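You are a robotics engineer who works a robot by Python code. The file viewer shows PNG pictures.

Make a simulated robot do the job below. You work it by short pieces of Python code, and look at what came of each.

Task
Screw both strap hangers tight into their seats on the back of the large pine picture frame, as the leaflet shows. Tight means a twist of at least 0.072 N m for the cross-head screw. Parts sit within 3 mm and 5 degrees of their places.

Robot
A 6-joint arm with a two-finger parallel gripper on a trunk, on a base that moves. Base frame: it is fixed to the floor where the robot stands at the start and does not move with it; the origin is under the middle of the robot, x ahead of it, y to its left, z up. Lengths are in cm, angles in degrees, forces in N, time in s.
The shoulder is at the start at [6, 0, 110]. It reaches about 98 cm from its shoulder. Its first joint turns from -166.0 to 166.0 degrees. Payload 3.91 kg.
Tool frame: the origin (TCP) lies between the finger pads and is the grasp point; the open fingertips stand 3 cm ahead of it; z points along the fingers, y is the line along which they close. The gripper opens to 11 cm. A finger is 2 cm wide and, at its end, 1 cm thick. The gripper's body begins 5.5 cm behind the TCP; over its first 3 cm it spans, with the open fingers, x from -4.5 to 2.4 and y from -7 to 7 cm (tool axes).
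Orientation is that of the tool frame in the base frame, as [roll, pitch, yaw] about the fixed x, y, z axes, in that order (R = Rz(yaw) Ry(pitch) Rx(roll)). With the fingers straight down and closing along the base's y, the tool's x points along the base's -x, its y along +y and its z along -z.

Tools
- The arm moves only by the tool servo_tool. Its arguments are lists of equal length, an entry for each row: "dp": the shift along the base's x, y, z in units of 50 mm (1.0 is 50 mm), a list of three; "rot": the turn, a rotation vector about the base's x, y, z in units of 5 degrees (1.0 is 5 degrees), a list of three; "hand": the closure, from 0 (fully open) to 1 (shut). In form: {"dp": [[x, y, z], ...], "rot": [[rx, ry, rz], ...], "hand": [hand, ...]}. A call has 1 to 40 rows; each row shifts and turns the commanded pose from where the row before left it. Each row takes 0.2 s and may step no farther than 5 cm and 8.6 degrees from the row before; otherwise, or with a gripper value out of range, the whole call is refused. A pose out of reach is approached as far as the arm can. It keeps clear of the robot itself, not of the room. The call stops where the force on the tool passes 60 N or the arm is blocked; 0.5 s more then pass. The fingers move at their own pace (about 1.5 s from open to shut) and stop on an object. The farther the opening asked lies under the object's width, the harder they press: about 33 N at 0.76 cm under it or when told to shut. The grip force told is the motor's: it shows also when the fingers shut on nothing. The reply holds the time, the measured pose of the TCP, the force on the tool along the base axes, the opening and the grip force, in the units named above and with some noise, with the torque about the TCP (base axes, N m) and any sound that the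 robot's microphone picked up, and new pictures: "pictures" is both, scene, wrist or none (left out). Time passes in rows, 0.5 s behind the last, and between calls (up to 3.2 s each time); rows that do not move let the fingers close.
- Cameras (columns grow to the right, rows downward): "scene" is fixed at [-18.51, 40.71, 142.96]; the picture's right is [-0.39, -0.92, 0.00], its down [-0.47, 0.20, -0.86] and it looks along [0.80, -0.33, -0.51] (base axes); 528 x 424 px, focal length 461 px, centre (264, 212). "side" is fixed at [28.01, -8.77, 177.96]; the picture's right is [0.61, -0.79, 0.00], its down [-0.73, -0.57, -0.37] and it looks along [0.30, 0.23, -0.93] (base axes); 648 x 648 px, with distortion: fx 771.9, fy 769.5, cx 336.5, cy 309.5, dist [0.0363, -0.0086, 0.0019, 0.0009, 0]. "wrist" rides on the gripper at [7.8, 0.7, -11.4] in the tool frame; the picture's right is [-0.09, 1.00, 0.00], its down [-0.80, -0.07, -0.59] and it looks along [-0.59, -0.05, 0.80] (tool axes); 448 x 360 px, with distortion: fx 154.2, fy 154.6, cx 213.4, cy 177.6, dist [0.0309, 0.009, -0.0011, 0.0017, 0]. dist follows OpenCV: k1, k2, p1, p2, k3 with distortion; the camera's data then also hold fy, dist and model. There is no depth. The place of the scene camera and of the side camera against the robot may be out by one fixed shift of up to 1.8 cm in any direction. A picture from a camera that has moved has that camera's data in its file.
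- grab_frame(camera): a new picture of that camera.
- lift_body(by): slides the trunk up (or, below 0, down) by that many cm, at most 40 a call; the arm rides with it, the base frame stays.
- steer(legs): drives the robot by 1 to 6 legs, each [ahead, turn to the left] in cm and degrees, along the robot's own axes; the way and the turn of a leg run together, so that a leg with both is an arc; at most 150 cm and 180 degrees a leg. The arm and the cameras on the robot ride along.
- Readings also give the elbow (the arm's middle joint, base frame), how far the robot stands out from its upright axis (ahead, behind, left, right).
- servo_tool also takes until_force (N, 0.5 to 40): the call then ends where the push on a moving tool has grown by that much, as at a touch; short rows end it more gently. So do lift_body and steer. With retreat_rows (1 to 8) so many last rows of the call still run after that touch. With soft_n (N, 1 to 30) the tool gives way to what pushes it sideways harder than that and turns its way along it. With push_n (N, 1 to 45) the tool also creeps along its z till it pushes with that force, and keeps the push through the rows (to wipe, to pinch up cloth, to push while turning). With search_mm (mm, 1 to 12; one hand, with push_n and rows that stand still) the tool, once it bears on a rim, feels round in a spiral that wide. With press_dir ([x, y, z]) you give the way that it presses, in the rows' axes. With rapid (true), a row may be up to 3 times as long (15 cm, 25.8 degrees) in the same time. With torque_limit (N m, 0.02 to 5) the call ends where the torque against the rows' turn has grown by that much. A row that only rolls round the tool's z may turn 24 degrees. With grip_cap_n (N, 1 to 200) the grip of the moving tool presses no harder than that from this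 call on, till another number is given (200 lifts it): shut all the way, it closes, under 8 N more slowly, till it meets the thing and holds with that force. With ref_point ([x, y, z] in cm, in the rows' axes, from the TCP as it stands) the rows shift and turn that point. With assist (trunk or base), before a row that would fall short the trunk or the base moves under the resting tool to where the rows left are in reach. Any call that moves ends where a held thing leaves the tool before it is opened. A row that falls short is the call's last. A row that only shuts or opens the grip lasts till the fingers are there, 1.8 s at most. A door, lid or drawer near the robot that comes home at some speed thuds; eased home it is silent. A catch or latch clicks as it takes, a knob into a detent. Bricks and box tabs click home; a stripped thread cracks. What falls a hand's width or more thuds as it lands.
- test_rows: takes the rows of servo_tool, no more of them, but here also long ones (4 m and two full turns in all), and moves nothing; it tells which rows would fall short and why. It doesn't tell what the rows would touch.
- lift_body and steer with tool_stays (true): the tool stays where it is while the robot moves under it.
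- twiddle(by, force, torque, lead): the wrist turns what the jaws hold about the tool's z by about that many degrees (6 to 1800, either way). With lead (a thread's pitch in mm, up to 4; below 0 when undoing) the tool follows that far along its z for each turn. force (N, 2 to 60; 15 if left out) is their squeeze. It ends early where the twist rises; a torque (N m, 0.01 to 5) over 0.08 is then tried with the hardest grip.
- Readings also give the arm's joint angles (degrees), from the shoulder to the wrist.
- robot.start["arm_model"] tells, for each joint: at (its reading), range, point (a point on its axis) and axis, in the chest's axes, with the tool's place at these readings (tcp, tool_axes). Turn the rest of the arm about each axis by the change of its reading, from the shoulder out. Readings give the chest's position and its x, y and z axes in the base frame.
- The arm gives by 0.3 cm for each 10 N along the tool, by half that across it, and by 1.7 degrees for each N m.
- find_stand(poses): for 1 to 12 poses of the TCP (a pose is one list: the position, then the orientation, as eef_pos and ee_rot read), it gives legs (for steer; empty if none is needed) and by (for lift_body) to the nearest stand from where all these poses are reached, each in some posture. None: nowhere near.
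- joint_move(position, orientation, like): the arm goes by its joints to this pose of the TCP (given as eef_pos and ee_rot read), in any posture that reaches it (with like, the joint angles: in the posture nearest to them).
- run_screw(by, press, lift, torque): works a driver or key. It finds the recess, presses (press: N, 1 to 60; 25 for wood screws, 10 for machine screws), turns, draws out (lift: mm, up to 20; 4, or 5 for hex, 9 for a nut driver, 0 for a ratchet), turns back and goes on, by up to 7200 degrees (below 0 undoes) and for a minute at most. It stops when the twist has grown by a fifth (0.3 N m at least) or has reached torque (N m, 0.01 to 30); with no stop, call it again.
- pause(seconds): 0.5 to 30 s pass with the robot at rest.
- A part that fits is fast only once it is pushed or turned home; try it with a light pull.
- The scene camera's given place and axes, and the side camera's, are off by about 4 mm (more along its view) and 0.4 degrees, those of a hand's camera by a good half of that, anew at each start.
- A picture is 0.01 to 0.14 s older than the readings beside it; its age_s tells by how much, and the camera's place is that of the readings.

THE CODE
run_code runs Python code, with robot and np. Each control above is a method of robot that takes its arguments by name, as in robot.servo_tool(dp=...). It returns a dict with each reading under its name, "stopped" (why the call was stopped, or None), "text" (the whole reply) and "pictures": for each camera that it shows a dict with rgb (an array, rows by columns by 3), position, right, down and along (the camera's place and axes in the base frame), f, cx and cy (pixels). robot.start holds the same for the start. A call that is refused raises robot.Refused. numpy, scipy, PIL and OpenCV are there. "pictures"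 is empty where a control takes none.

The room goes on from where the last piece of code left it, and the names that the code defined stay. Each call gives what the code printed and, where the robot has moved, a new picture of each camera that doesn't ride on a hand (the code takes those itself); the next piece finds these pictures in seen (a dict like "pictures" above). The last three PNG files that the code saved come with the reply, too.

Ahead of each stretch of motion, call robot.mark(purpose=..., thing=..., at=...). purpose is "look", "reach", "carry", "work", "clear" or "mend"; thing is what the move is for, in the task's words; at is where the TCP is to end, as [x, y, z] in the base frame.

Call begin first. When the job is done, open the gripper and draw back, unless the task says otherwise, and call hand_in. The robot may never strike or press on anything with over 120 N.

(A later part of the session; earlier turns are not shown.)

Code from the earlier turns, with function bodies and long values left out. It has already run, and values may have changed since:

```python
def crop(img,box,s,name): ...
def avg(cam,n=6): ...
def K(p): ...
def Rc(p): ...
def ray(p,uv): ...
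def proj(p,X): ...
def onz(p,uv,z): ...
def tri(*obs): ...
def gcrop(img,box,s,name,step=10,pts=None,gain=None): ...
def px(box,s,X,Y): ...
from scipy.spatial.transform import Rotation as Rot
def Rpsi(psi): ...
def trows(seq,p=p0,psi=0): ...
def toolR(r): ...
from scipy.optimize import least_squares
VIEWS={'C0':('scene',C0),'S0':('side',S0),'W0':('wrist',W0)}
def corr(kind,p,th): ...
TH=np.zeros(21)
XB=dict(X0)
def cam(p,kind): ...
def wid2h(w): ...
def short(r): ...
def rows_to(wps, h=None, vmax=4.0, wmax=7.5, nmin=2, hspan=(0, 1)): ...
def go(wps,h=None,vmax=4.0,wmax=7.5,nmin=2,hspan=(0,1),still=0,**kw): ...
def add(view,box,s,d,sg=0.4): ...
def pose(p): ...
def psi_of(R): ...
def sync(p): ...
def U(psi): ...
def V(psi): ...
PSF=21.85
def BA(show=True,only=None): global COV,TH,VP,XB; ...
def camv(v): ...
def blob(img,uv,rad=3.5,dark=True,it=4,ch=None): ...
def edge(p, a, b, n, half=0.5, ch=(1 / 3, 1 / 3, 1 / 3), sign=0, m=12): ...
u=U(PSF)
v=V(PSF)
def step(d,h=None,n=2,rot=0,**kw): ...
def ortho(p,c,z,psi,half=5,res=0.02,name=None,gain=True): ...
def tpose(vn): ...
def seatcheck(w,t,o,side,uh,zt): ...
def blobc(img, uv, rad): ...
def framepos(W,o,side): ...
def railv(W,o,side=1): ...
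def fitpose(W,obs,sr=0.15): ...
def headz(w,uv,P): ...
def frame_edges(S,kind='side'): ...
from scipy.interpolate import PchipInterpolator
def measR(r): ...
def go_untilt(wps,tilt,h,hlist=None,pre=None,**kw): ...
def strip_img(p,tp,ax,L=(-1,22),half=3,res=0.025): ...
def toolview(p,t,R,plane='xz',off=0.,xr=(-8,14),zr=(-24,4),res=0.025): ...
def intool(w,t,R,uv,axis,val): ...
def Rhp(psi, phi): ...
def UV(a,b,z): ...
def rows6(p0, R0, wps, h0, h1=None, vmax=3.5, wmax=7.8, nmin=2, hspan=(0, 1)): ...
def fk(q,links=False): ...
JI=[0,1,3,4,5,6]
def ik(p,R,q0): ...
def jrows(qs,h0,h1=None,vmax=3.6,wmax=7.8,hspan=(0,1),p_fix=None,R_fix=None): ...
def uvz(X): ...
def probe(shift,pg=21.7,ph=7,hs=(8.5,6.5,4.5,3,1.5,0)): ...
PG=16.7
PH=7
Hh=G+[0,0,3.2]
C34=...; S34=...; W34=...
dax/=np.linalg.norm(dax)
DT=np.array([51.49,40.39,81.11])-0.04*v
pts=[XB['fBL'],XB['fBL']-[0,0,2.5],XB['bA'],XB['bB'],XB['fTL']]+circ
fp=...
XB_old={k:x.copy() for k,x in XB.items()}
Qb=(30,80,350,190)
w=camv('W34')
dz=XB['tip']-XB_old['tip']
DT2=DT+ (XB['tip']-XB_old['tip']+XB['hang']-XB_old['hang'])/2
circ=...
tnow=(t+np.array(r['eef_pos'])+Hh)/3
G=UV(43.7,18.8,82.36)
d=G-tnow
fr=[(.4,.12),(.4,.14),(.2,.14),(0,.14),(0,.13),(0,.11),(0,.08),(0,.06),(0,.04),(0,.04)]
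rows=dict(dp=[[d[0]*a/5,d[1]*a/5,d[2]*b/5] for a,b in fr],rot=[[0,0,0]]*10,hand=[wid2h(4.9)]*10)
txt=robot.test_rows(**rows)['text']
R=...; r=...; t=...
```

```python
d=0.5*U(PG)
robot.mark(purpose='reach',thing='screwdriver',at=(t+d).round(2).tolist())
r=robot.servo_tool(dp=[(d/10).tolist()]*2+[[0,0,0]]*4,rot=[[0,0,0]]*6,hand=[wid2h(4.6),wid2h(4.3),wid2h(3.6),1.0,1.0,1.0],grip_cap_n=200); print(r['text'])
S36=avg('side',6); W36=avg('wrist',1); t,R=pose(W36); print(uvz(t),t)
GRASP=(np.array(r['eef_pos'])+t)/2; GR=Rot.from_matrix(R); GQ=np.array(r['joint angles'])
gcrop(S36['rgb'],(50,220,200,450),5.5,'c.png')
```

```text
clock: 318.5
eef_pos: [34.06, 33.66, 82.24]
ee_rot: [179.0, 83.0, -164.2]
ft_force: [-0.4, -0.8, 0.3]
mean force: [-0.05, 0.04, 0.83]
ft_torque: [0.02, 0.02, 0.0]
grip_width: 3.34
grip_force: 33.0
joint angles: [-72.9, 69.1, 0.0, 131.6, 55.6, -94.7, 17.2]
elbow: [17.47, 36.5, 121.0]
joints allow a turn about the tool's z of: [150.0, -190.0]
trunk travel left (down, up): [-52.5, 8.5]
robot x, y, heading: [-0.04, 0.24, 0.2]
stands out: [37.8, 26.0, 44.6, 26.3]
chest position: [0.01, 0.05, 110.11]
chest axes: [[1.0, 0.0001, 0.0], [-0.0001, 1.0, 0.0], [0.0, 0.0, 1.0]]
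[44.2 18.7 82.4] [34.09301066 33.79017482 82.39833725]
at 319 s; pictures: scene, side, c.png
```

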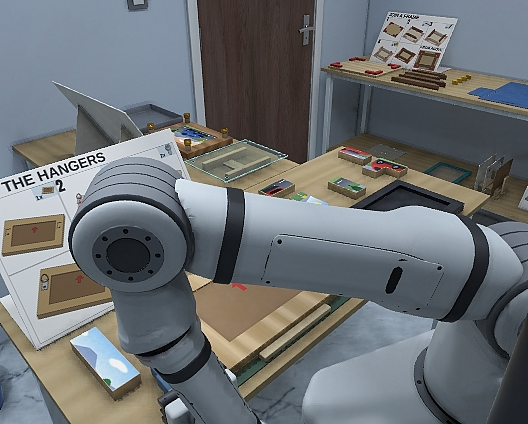

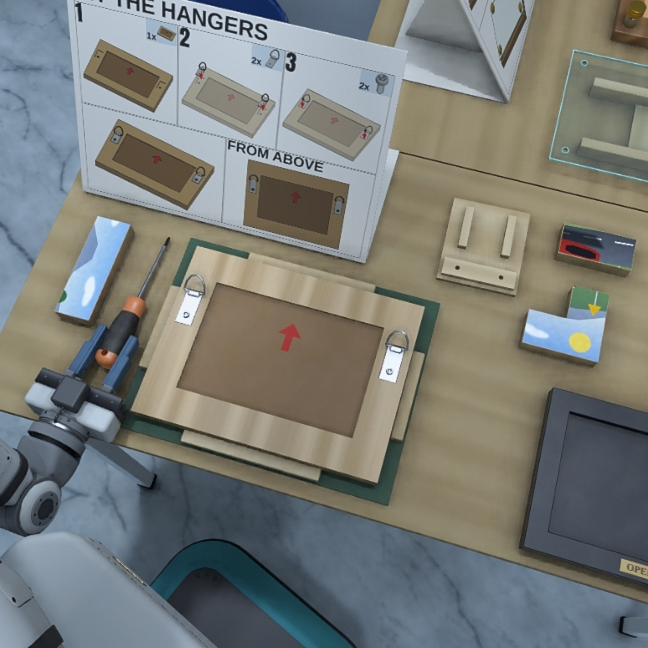

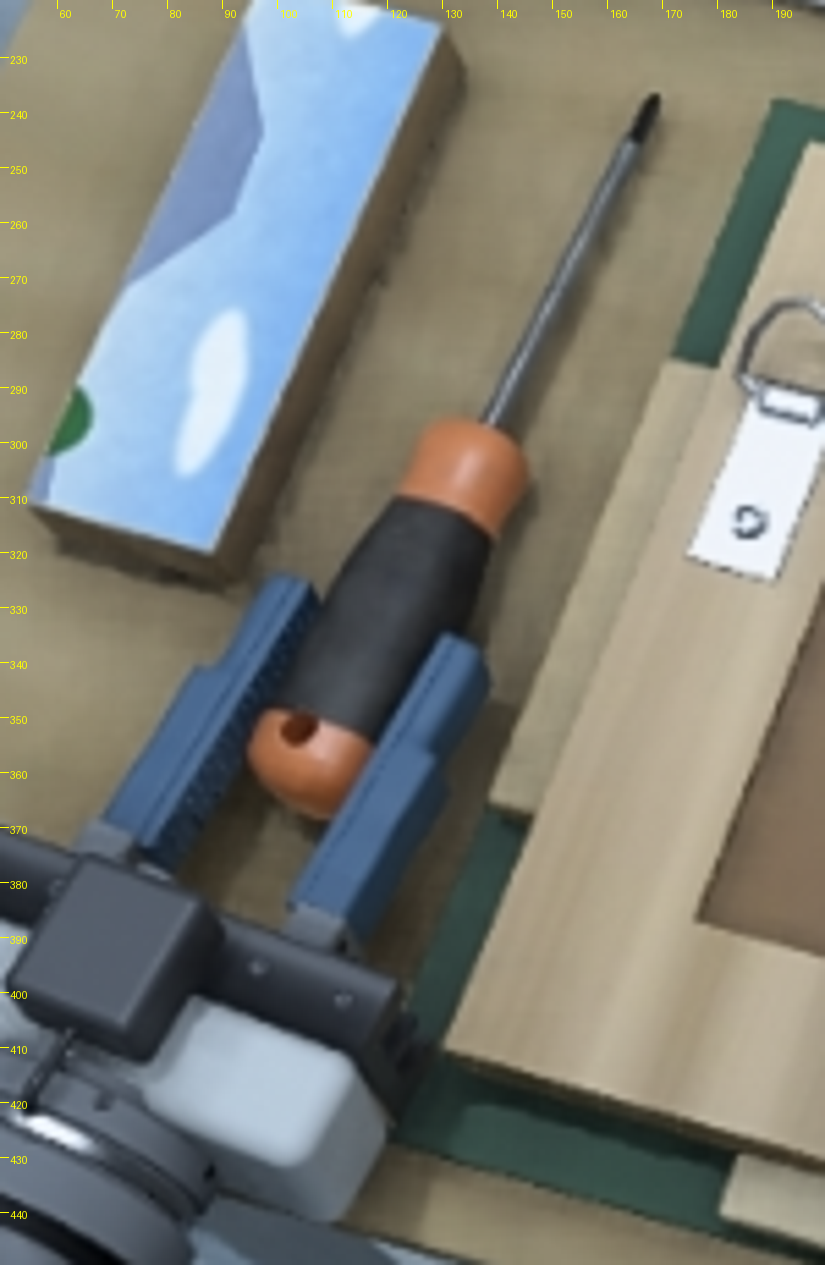

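```python
TIPT=np.array([-0.7,0.6,18.65])
qa,_=ik(GRASP,GR.as_matrix(),GQ)
qb,_=ik(GRASP+[0,0,4.0],GR.as_matrix(),qa)
qc_,_=ik(GRASP+[0,0,11]-0.5*u+0.7*v,Rhp(PG-1,PH+10).as_matrix(),qb)
Rup=Rpsi(PSF).as_matrix(); SL=np.array([43.95,29.2,83.2])
Pup=SL+[0,0,2.0]-Rup@TIPT
qe,_=ik(Pup,Rup,[-37.5,21.4,0,111.3,0,47.4,15.7]); qd,_=ik(Pup+[0,0,2.0]+0.7*u+1.0*v,Rhp(PSF,84).as_matrix(),qe)
qm=qd*0.66+qc_*0.34; qm[4]=6; qm[1]-=2
rows,QQ,PP=jrows([qa,qb,qc_,qm,qd,qe],1.0,vmax=2.6,wmax=6.0)
for q,(p,R) in zip(QQ,PP): print(q[JI].round(0),'tcp',uvz(p),'tip',uvz(p+R@TIPT),'cam',uvz(p+R@[9.3,0.7,-10.5]))
print(len(rows['dp']),robot.test_rows(**rows)['text'])
```

```text
[-73.  69. 132.  56. -95.  17.] tcp [44.2 18.6 82.3] tip [62.8 17.6 80.7] cam [32.7 20.3 74.4]
[-73.  68. 133.  55. -95.  17.] tcp [44.1 18.6 83.1] tip [62.7 17.6 81.5] cam [32.7 20.3 75.1]
[-73.  65. 135.  55. -94.  16.] tcp [44.1 18.6 84.9] tip [62.7 17.6 83.3] cam [32.7 20.2 77. ]
[-73.  61. 137.  55. -93.  14.] tcp [44.2 18.7 87.5] tip [62.8 17.7 85.8] cam [32.7 20.4 79.6]
[-73.  55. 139.  56. -89.  11.] tcp [44.2 18.8 90.1] tip [62.7 17.6 87.8] cam [32.5 20.6 82.5]
[-74.  47. 142.  56. -82.   7.] tcp [43.9 19.  92.6] tip [62.1 17.6 88.9] cam [31.6 20.8 86. ]
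[-74.  42. 143.  56. -74.   5.] tcp [43.7 19.6 93.4] tip [61.5 18.4 88. ] cam [30.9 21.8 88. ]
[-73.  39. 142.  54. -67.   6.] tcp [44.  20.8 93.3] tip [61.4 20.2 86.4] cam [30.8 23.1 89.1]
[-71.  37. 141.  51. -60.   6.] tcp [44.6 22.3 93.1] tip [61.4 22.8 84.9] cam [31.  24.4 90.1]
[-70.  35. 139.  46. -53.   7.] tcp [45.3 23.9 93.1] tip [61.4 25.6 83.7] cam [31.5 25.4 91.3]
[-67.  33. 137.  41. -46.   8.] tcp [46.2 25.5 93.3] tip [61.3 28.5 82.9] cam [32.2 26.2 92.6]
[-65.  32. 135.  34. -38.   9.] tcp [47.1 26.8 93.8] tip [61.2 31.1 82.3] cam [33.1 26.6 94. ]
[-62.  30. 133.  27. -30.  10.] tcp [48.2 27.5 94.4] tip [61.1 33.  82. ] cam [34.3 26.3 95.7]
[-58.  28. 130.  20. -20.  11.] tcp [49.5 27.4 95.3] tip [61.  33.5 82. ] cam [35.8 25.2 97.7]
[-55.  26. 127.  12. -10.  13.] tcp [50.8 26.2 96.5] tip [60.9 32.2 82. ] cam [ 37.5  23.4 100. ]
[-52.  25. 124.   7.  -0.  14.] tcp [51.8 24.1 97.8] tip [60.7 29.6 82.3] cam [ 38.8  21.3 102.4]
[-49.  23. 122.   4.   9.  15.] tcp [52.3 22.  99.1] tip [60.1 26.6 82.8] cam [ 39.6  19.5 104.8]
[-47.  21. 120.   2.  17.  16.] tcp [ 52.5  19.9 100.6] tip [59.3 23.7 83.6] cam [ 40.2  17.9 107.1]
[-45.  20. 118.   1.  24.  17.] tcp [ 52.5  17.8 102.1] tip [58.3 20.7 84.6] cam [ 40.6  16.4 109.4]
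[-43.  18. 117.  -1.  31.  18.] tcp [ 52.3  15.6 103.5] tip [57.2 17.7 85.6] cam [ 40.9  14.9 111.6]
[-41.  17. 115.  -2.  38.  18.] tcp [ 52.1  13.4 104.9] tip [55.9 14.7 86.6] cam [ 41.1  13.4 113.6]
[-39.  17. 113.  -3.  44.  19.] tcp [ 51.6  11.1 105.9] tip [54.3 11.7 87.4] cam [ 41.3  11.8 115.4]
[-37.  19. 113.  -1.  47.  16.] tcp [ 51.2  10.3 104.6] tip [52.4 10.9 86. ] cam [ 41.6  11.1 114.8]
[-37.  20. 113.   0.  48.  15.] tcp [ 51.   10.1 103.8] tip [51.7 10.7 85.2] cam [ 41.7  10.8 114.4]
23 every row is in reach
at 319 s; pictures: scene, side
```

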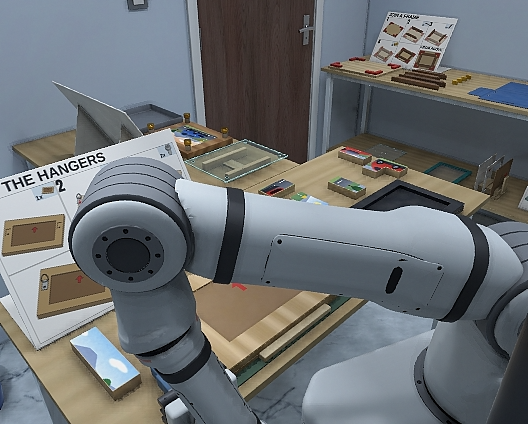

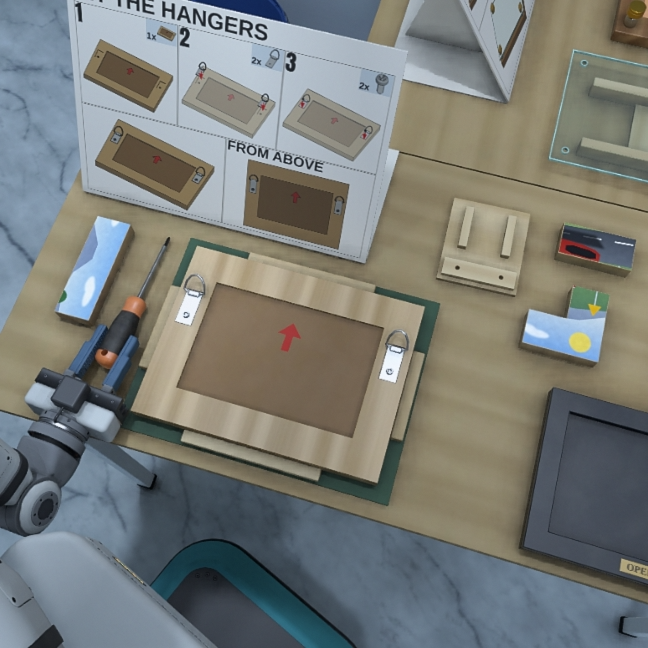

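```python
def plan_swing(qA,qB,tip,zmin,nw=3,umax=63.0):
    x0=np.array([qA+(qB-qA)*(i+1)/(nw+1) for i in range(nw)])[:,JI].ravel()
    def build(x):
        W=np.zeros((nw,7)); W[:,JI]=x.reshape(nw,6); return np.vstack([qA,W,qB])
    def f(x):
        Q=PchipInterpolator(np.arange(nw+2),build(x),axis=0)(np.linspace(0,nw+1,21)); PP=[fk(q) for q in Q]
        T=np.array([p+R@tip for p,R in PP]); Pp=np.array([p for p,R in PP])
        dr=np.array([Rot.from_matrix(b[1]@a[1].T).as_rotvec(degrees=True) for a,b in zip(PP[:-1],PP[1:])])
        return np.r_[np.diff(T,axis=0).ravel()*0.8,np.diff(Pp,axis=0).ravel()*0.5,dr.ravel()*0.2,np.diff(Q,axis=0).ravel()*0.12,np.diff(Q,2,axis=0).ravel()*0.3,
            6*np.clip(zmin-T[1:-1,2],0,None),6*np.clip(T@u-umax,0,None),4*np.clip(Q[:,3]-144,0,None)]
    return build(least_squares(f,x0,max_nfev=25).x)
Pup=SL+[0,0,2.5]-Rup@TIPT
qe,_=ik(Pup,Rup,qe); qd,_=ik(Pup+[0,0,3.0]+0.3*u+0.6*v,Rhp(PSF,86).as_matrix(),qe)
qc_,_=ik(GRASP+[0,0,9.5],Rhp(PG,PH+2).as_matrix(),qb)
WQ=plan_swing(qc_,qd,TIPT,89.0)
rows,QQ,PP=jrows([qa,qb]+list(WQ)+[qe],1.0,vmax=2.6,wmax=6.0)
for q,(p,R) in zip(QQ,PP): print(q[JI].round(0),'tcp',uvz(p),'tip',uvz(p+R@TIPT),'cam',uvz(p+R@[9.3,0.7,-10.5]))
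print(len(rows['dp']),robot.test_rows(**rows)['text'])
```

```text
[-73.  69. 132.  56. -95.  17.] tcp [44.2 18.6 82.3] tip [62.8 17.6 80.7] cam [32.7 20.3 74.4]
[-73.  68. 132.  56. -95.  17.] tcp [44.2 18.6 83.1] tip [62.8 17.6 81.5] cam [32.7 20.3 75.1]
[-73.  65. 134.  55. -94.  16.] tcp [44.2 18.6 84.8] tip [62.7 17.6 83.3] cam [32.7 20.3 76.9]
[-73.  61. 137.  55. -93.  15.] tcp [44.2 18.6 87.3] tip [62.7 17.6 85.7] cam [32.7 20.3 79.4]
[-73.  56. 140.  55. -91.  13.] tcp [44.1 18.5 89.9] tip [62.6 17.4 87.9] cam [32.5 20.1 82.1]
[-73.  50. 141.  55. -87.  10.] tcp [44.3 18.7 92.3] tip [62.8 17.6 90. ] cam [32.5 20.5 84.9]
[-71.  43. 143.  54. -80.   7.] tcp [44.9 18.8 94.5] tip [63.2 17.6 90.7] cam [32.7 21.  88. ]
[-69.  37. 143.  53. -71.   5.] tcp [45.4 18.5 95.7] tip [63.2 17.4 90.2] cam [32.6 21.1 90.5]
[-67.  32. 144.  51. -63.   2.] tcp [45.8 18.3 96.7] tip [63.  17.5 89.6] cam [32.5 21.  92.8]
[-65.  27. 144.  50. -54.   1.] tcp [46.1 18.1 97.7] tip [62.6 17.9 89. ] cam [32.5 20.8 95.1]
[-60.  22. 144.  46. -44.  -1.] tcp [46.9 17.4 99.2] tip [62.6 17.9 89.1] cam [33.2 19.9 97.9]
[-54.  17. 143.  41. -34.  -2.] tcp [ 48.   15.9 100.9] tip [62.8 17.4 89.6] cam [ 34.1  18.  100.8]
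[-49.  13. 142.  36. -23.  -3.] tcp [ 48.5  14.4 102. ] tip [62.2 16.8 89.6] cam [ 34.6  15.9 103.2]
[-45.  11. 140.  31. -13.  -2.] tcp [ 48.4  13.5 102.5] tip [60.9 16.7 89. ] cam [ 34.6  14.3 104.9]
[-41.   9. 137.  23.  -2.   1.] tcp [ 48.9  12.2 103.8] tip [59.9 15.9 89.2] cam [ 35.3  12.4 107.4]
[-37.   7. 133.  16.   9.   5.] tcp [ 49.2  10.9 105.3] tip [58.7 14.6 89.6] cam [ 36.1  10.7 110.2]
[-37.   7. 130.  11.  19.   8.] tcp [ 49.2  10.7 106.3] tip [57.1 14.4 89.7] cam [ 36.6  10.3 112.4]
[-37.   9. 125.   7.  28.  10.] tcp [ 49.6  10.9 107.2] tip [55.9 14.1 89.9] cam [ 37.6  10.5 114.4]
[-38.  10. 119.   3.  37.  13.] tcp [ 50.3  11.  108.1] tip [55.  13.3 90.1] cam [ 38.9  10.8 116.3]
[-38.  13. 114.  -0.  45.  16.] tcp [ 51.   10.9 108.4] tip [54.2 12.1 90.1] cam [ 40.4  11.2 117.6]
[-38.  17. 112.  -1.  48.  17.] tcp [ 51.2  10.7 106.8] tip [53.  11.2 88.2] cam [ 41.3  11.4 116.7]
[-37.  19. 112.  -1.  48.  16.] tcp [ 51.1  10.3 105.1] tip [52.1 10.8 86.4] cam [ 41.6  11.  115.4]
[-37.  19. 112.   0.  48.  15.] tcp [ 51.   10.1 104.4] tip [51.7 10.7 85.7] cam [ 41.7  10.8 114.9]
22 every row is in reach
at 319 s; pictures: scene, side
```

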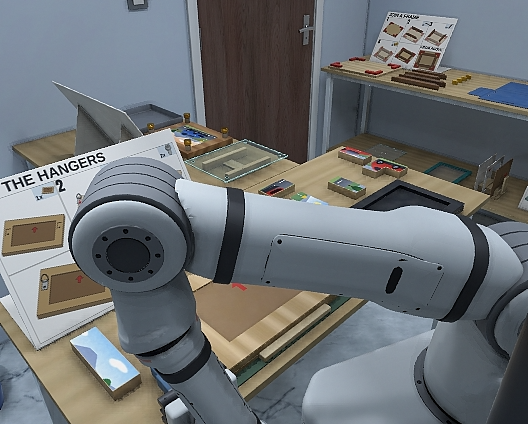

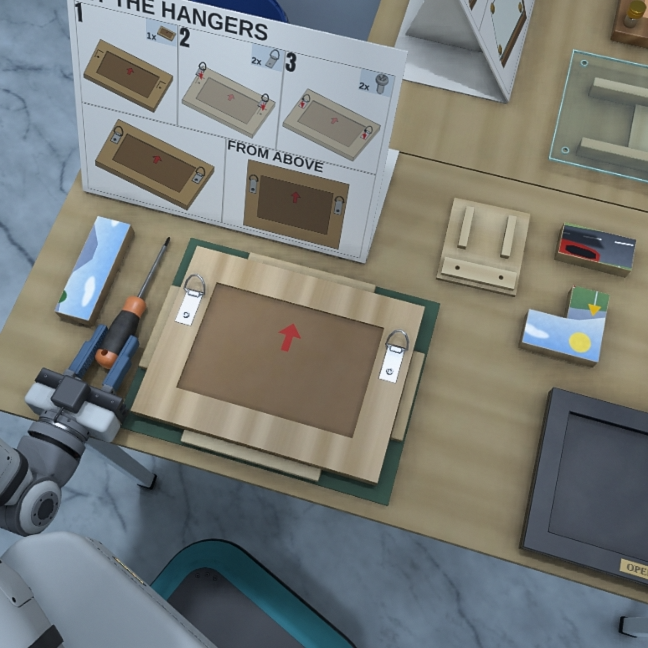

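```python
SWING=[qa,qb]+list(WQ)+[qe]
robot.mark(purpose='carry',thing='screwdriver',at=Pup.round(2).tolist())
r=robot.servo_tool(**rows); short(r); print(Pup,qe.round(1))
W37=avg('wrist',12); C37=avg('scene',8); S37=avg('side',6); t,R=pose(W37); print(t)
pt=t+R@TIPT
gcrop(W37['rgb'],(170,90,260,200),10,'a.png',gain=1,step=5,pts=proj(cam(W37,'wrist'),[pt,SL]))
gcrop(C37['rgb'],(140,200,230,335),8,'b.png',pts=proj(cam(C37,'scene'),[pt,SL,t]))
gcrop(S37['rgb'],(130,240,230,340),10,'c.png',pts=proj(cam(S37,'side'),[pt,SL]))
```

```text
{'stopped': None, 'clock': 323.5, 'eef_pos': [43.43, 28.37, 104.08], 'ee_rot': [-179.8, 0.0, -158.0], 'ft_force': [0.2, 0.0, -1.4], 'ft_torque': [-0.03, 0.0, 0.01], 'grip_width': 3.3, 'grip_force': 33.1, 'joint angles': [-37.3, 19.4, 0.0, 112.3, -0.2, 48.3, 15.4]}
[ 43.52359379  28.3825786  104.35      ] [-37.1  19.4   0.  112.2   0.   48.4  15.2]
[ 43.72070335  28.45858578 104.24337911]
at 324 s; pictures: scene, side, a.png, b.png, c.png
```

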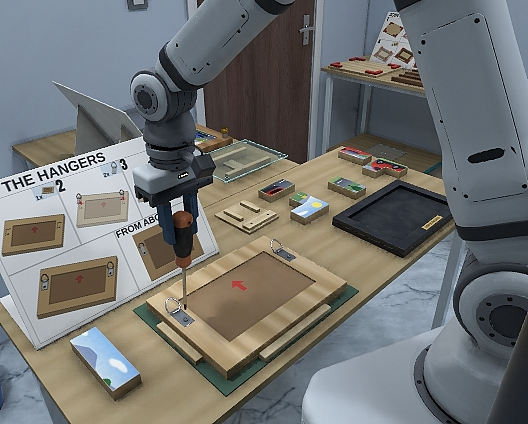

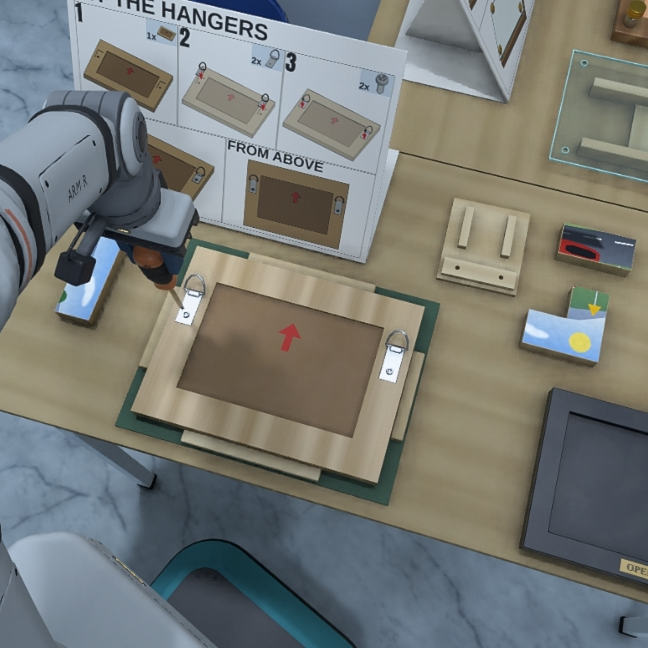

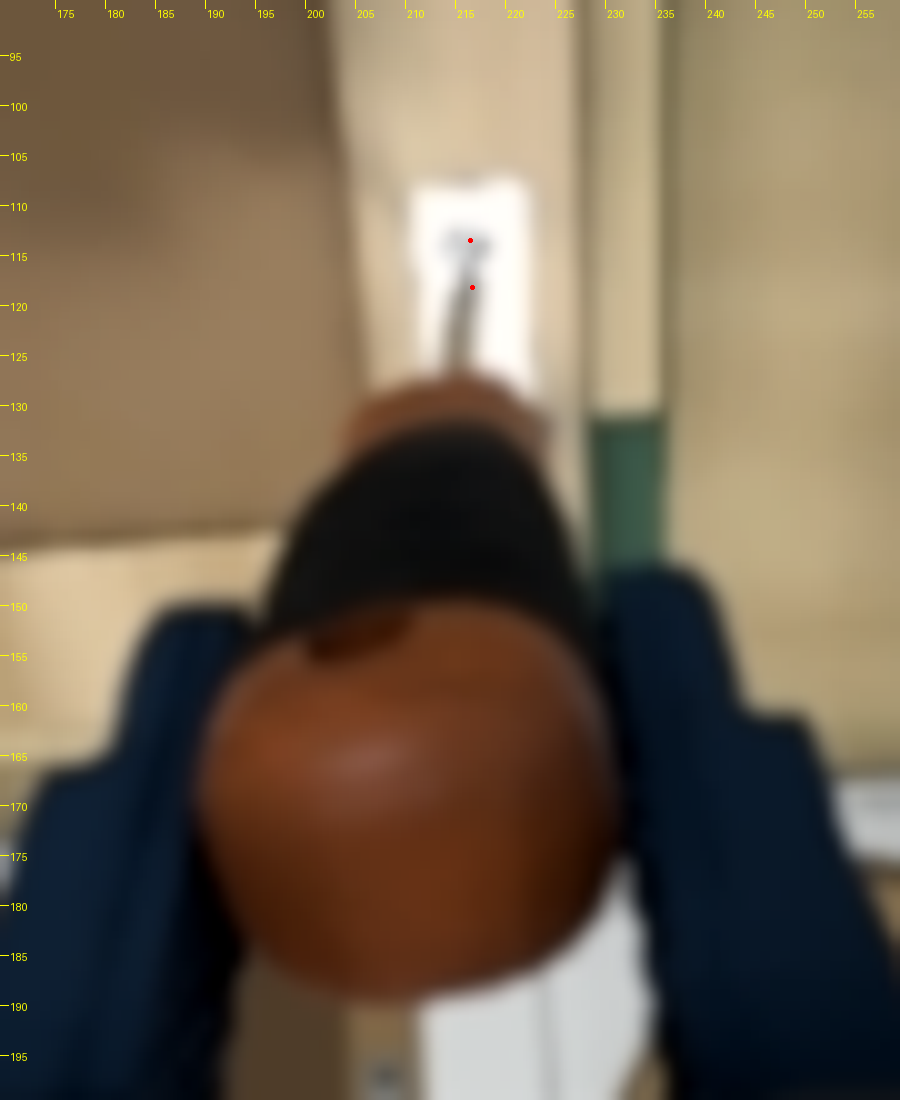

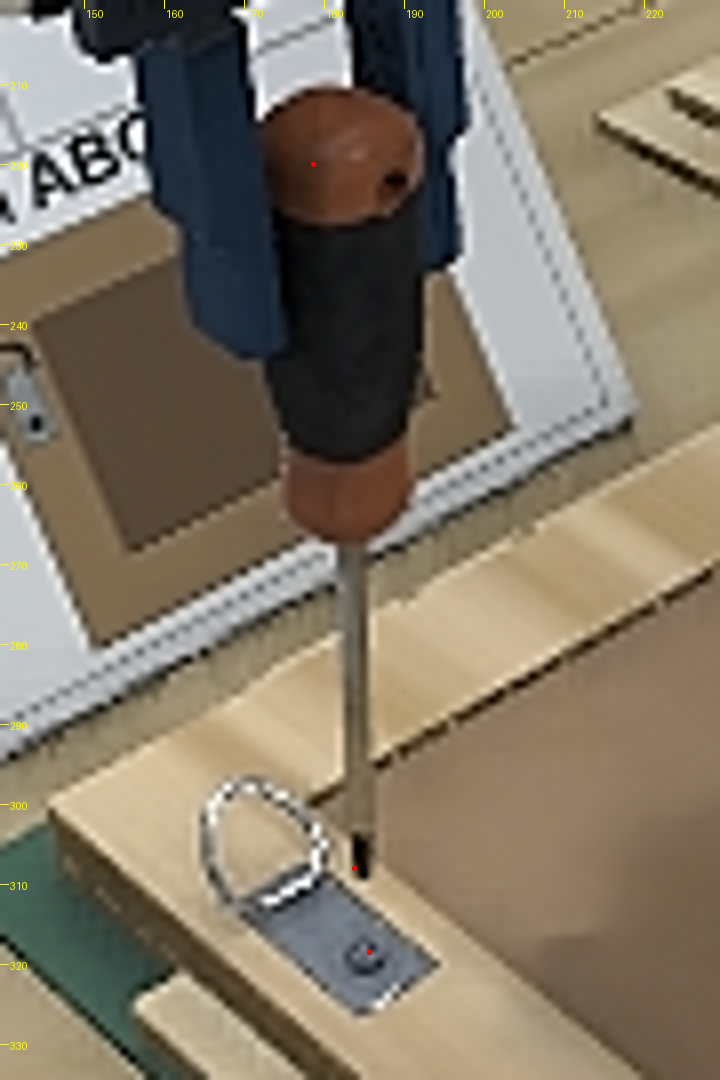

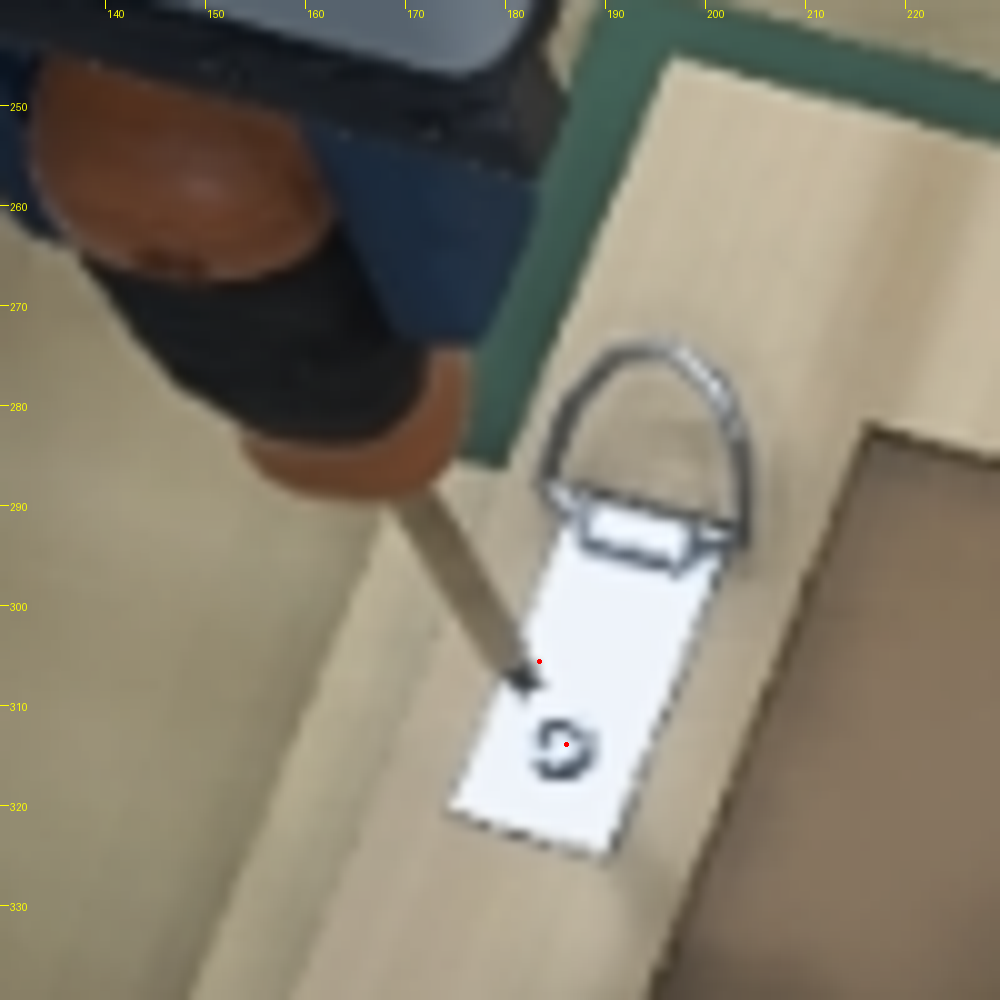

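```python
Eb=(172,296,198,322); Fb=(172,298,198,326)
gcrop(S37['rgb'],Eb,36,'a.png',step=2); gcrop(C37['rgb'],Fb,34,'b.png',step=2)
```

```text
at 324 s; pictures: a.png, b.png
```

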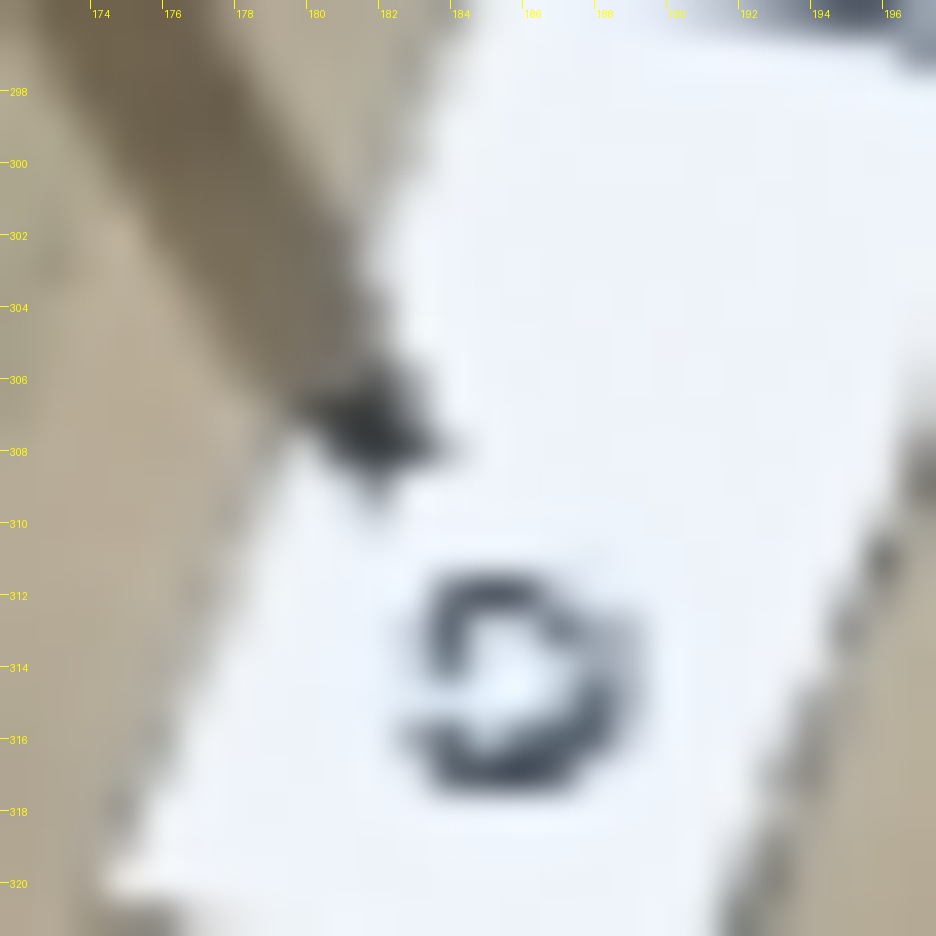

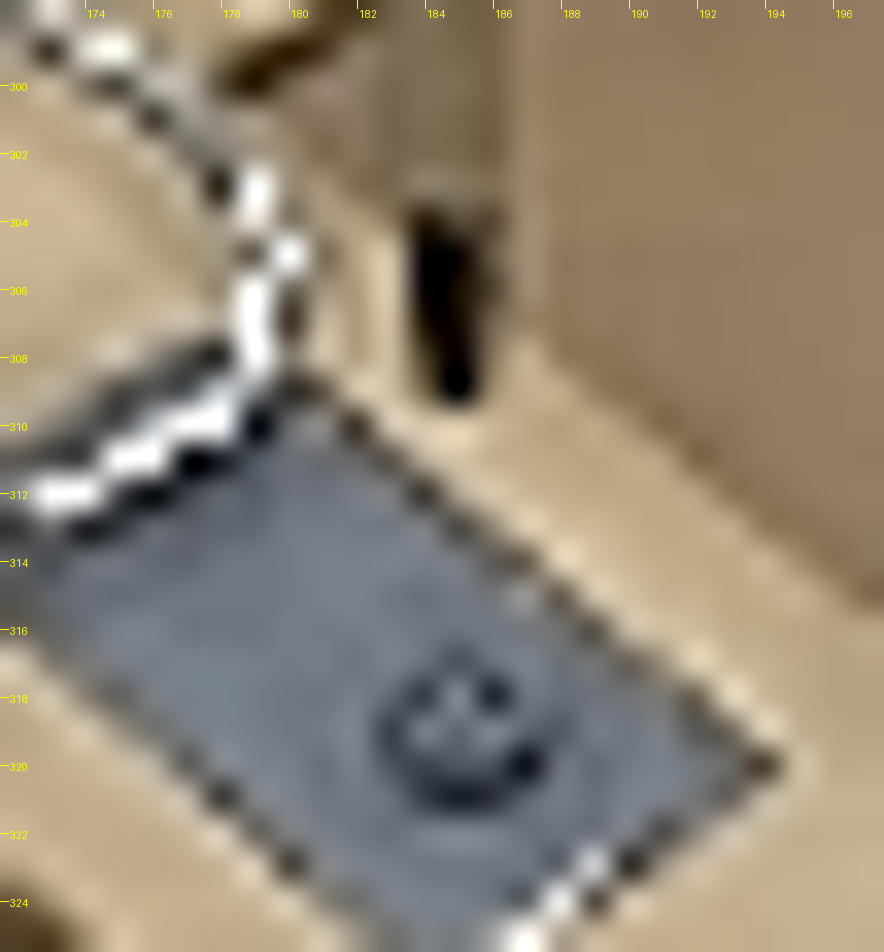

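```python
s=cam(S37,'side'); c=cam(C37,'scene'); w=cam(W37,'wrist')
HL,e=tri((s,(185.75,314.5)),(c,(185.0,319.3))); print('head',HL.round(2),np.round(e,2))
TP,e=tri((s,(182.45,308.5)),(c,(184.75,309.3))); print('tip',TP.round(2),np.round(e,2))
print('offset u,v,z',uvz((TP-HL)*10)/10)
tt=(t+np.array(r['eef_pos'])+Pup)/3
print('tip in tool',(R.T@(TP-tt)).round(2))
print(proj(w,[TP,HL]))
# line of the shaft from two views
def plane(p,a,b):
    o,d1=ray(p,a); _,d2=ray(p,b); n=np.cross(d1,d2); return n/np.linalg.norm(n)
n1=plane(s,(182.45,308.5),(170.4,289.3)); n2=plane(c,(184.75,309.3),(183.3,268))
dd=np.cross(n1,n2); dd/=np.linalg.norm(dd); dd*=-np.sign(dd[2]); print('shaft dir in tool',(R.T@dd).round(3),np.degrees(np.arcsin((R.T@dd)[:2])))
print('axis at tcp level',(R.T@(TP-dd*18.6-tt)).round(2))
```

```text
head [43.92 29.31 83.05] [0.05 0.05]
tip [43.81 29.17 85.52] [0.03 0.03]
offset u,v,z [-0.15 -0.09  2.48]
tip in tool [-0.51  0.62 18.7 ]
[[216.76869803 116.08700522]
 [217.05794892 113.28793817]]
shaft dir in tool [-0.075  0.025  0.997] [-4.27863848  1.42168849]
axis at tcp level [0.87 0.15 0.16]
at 324 s; pictures: none, as the robot has not moved
```

```python
d=0.15*u+0.09*v+np.array([0,0,-1.7])
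robot.mark(purpose='carry',thing='screwdriver',at=(tt+d).round(2).tolist())
fr=[(.5,.3),(.5,.35),(0,.25),(0,.1)]
r=robot.servo_tool(dp=[[d[0]*a/5,d[1]*a/5,d[2]*b/5] for a,b in fr],rot=[[0,0,0]]*4,hand=[1.0]*4); short(r)
C38=avg('scene',8); S38=avg('side',6)
pt=TP+d
gcrop(S38['rgb'],Eb,36,'a.png',step=2,pts=proj(s,[pt,HL])); gcrop(C38['rgb'],Fb,34,'b.png',step=2,pts=proj(c,[pt,HL]))
```

```text
{'stopped': None, 'clock': 324.6, 'eef_pos': [43.5, 28.78, 102.57], 'ee_rot': [-179.9, 0.1, -158.2], 'ft_force': [1.0, -0.5, -1.2], 'ft_torque': [0.03, 0.02, 0.02], 'grip_width': 3.3, 'grip_force': 33.6, 'joint angles': [-37.4, 21.1, 0.0, 112.7, -0.2, 46.2, 15.6]}
at 325 s; pictures: scene, side, a.png, b.png
```

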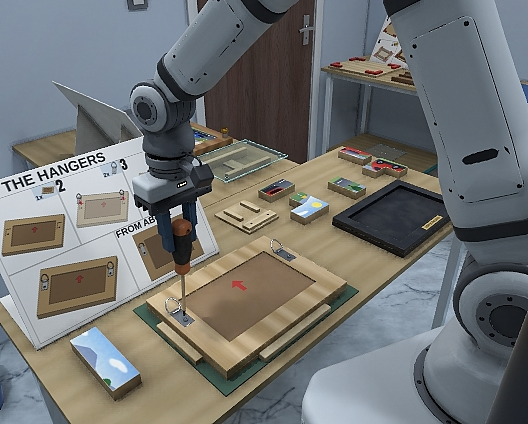

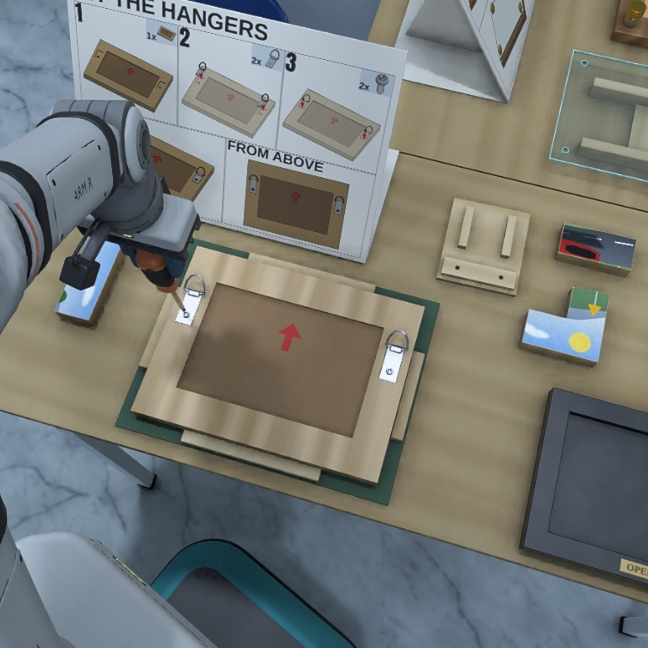

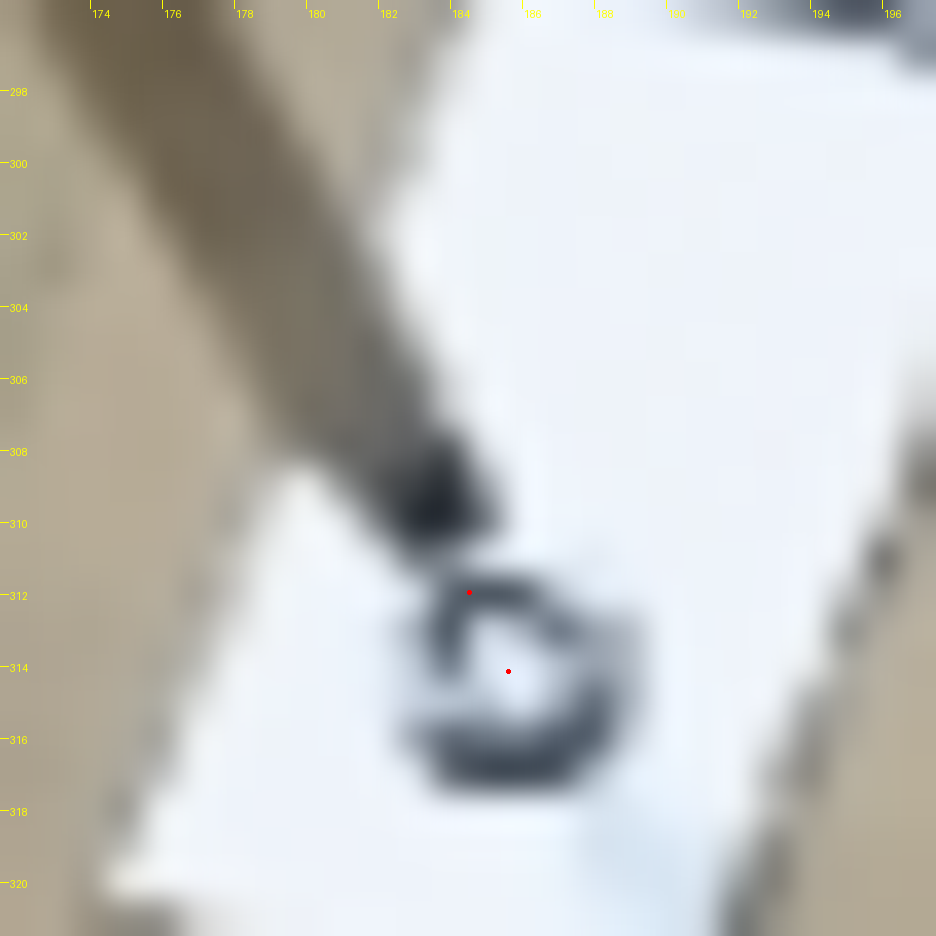

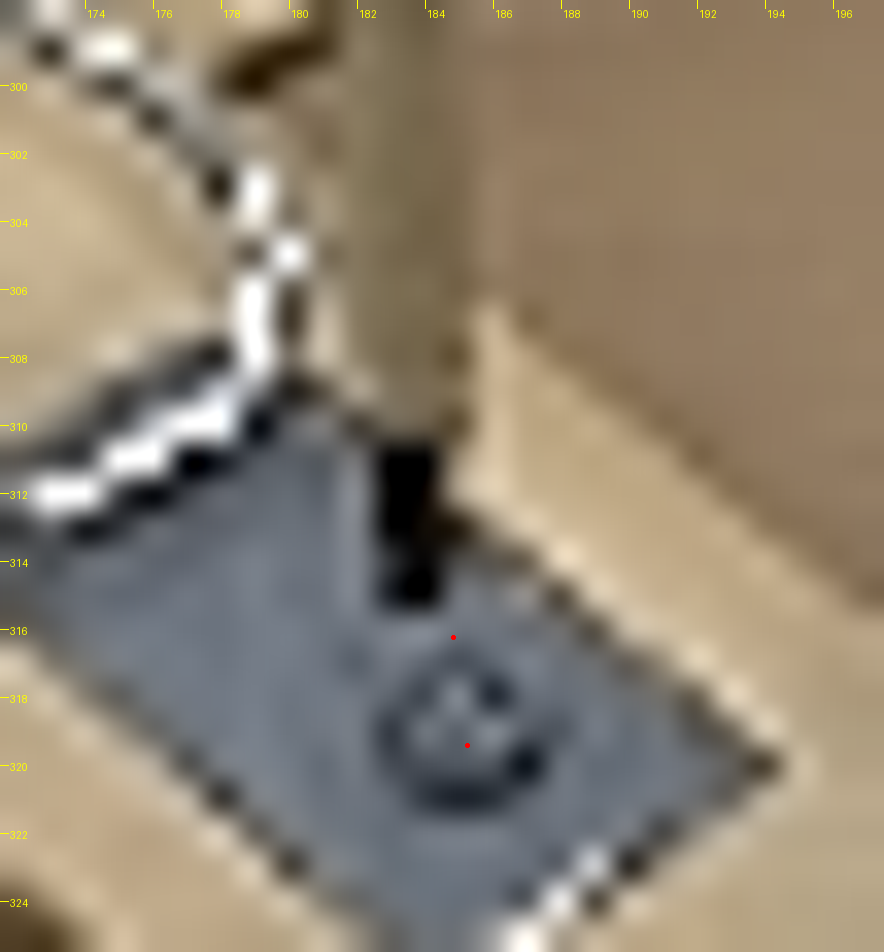

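```python
TP2,e=tri((s,(184.3,310.7)),(c,(183.75,315.4))); off=TP2-HL; print(uvz(off*10)/10,np.round(e,2))
d=np.array([-off[0],-off[1],0])*0.85+np.array([0,0,-0.1])
r=robot.servo_tool(dp=[(d/10).tolist()]*2,rot=[[0,0,0]]*2,hand=[1.0]*2); short(r)
C39=avg('scene',8); S39=avg('side',6)
pt=HL+[0,0,off[2]-0.1]
gcrop(S39['rgb'],Eb,36,'a.png',step=2,pts=proj(s,[pt,HL])); gcrop(C39['rgb'],Fb,34,'b.png',step=2,pts=proj(c,[pt,HL]))
```

```text
[0.15 0.08 0.91] [0.04 0.04]
{'stopped': None, 'clock': 325.3, 'eef_pos': [43.51, 28.58, 102.55], 'ee_rot': [-179.9, 0.1, -158.2], 'ft_force': [-0.3, 0.1, -0.4], 'ft_torque': [0.01, 0.01, 0.0], 'grip_width': 3.3, 'grip_force': 33.1, 'joint angles': [-37.4, 21.0, 0.0, 113.1, -0.2, 45.8, 15.6]}
at 325 s; pictures: scene, side, a.png, b.png
```

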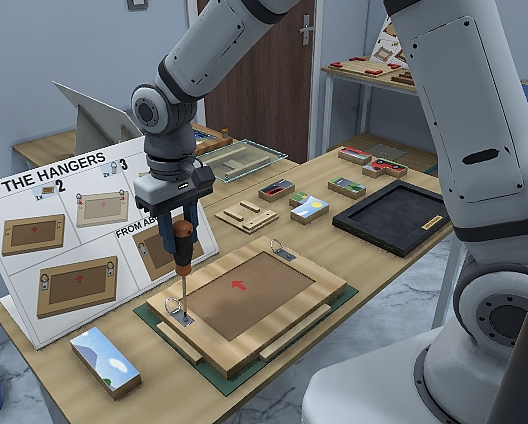

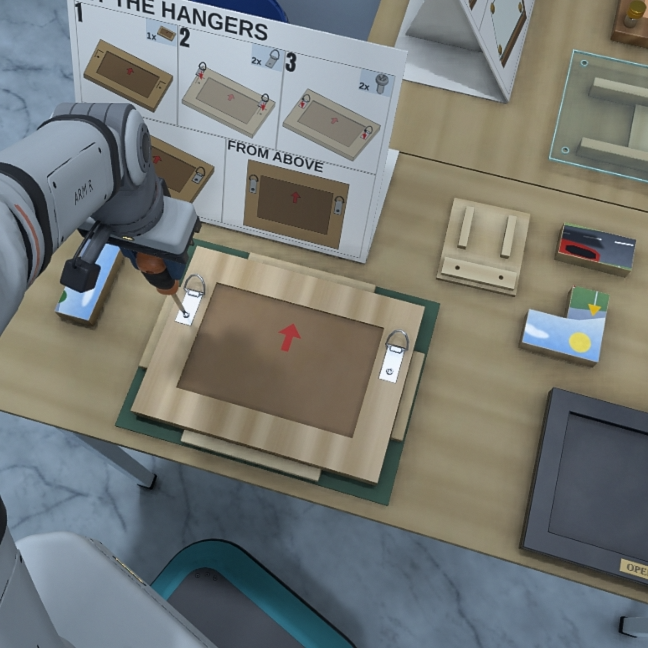

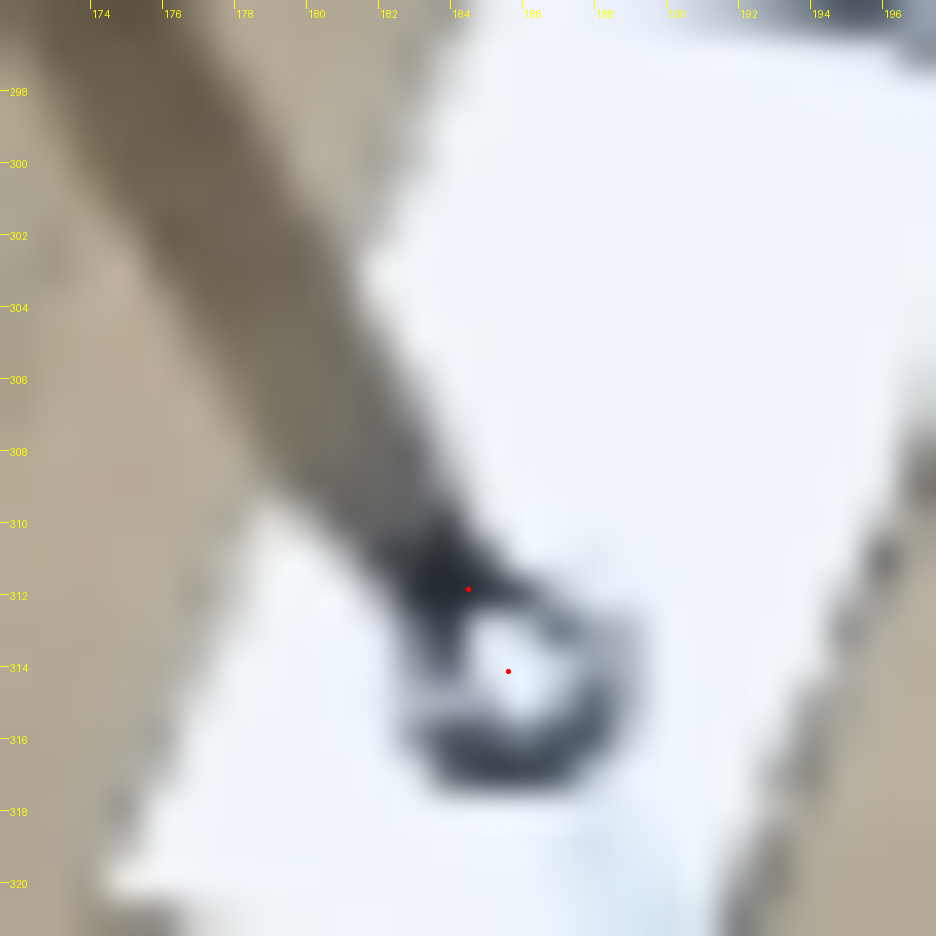

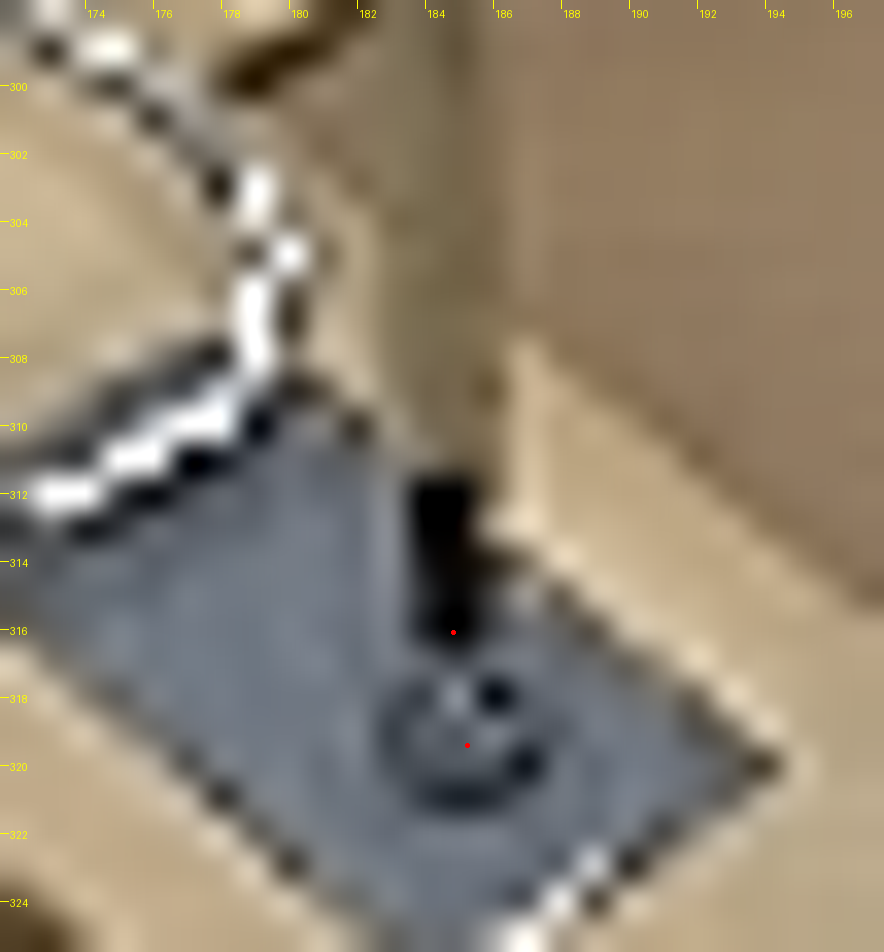

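```python
robot.mark(purpose='work',thing='second cross-head screw',at=[43.5,28.6,101.7])
r=robot.run_screw(by=360,press=10,lift=4,torque=0.14); print(r['text'])
C40=avg('scene',8); S40=avg('side',6); W40=avg('wrist',8); t,R=pose(W40); print(t,psi_of(R))
gcrop(S40['rgb'],(140,265,215,335),13,'a.png',step=5); gcrop(C40['rgb'],(140,200,230,335),8,'b.png')
gcrop(W40['rgb'],(170,90,260,200),9,'c.png',gain=1,step=5)
```

```text
clock: 364.0
eef_pos: [44.04, 29.23, 101.74]
ee_rot: [-179.0, -1.9, 134.7]
ft_force: [0.0, 0.4, 0.0]
ft_torque: [-0.01, -0.05, 0.02]
grip_width: 3.24
grip_force: 32.4
joint angles: [-36.8, 23.2, 0.0, 111.0, 2.4, 47.1, 80.5]
elbow: [21.67, 11.58, 145.35]
trunk travel left (down, up): [-52.5, 8.5]
robot x, y, heading: [-0.04, 0.24, 0.2]
stands out: [50.7, 26.0, 37.7, 26.3]
chest position: [0.01, 0.05, 110.09]
chest axes: [[1.0, 0.0001, 0.0], [-0.0001, 1.0, 0.0], [0.0, 0.0, 1.0]]
turned: 273.0
stopped: the twist has grown
[ 43.98469795  29.3037508  101.69934753] -45.320206864100875
at 364 s; pictures: scene, side, a.png, b.png, c.png
```

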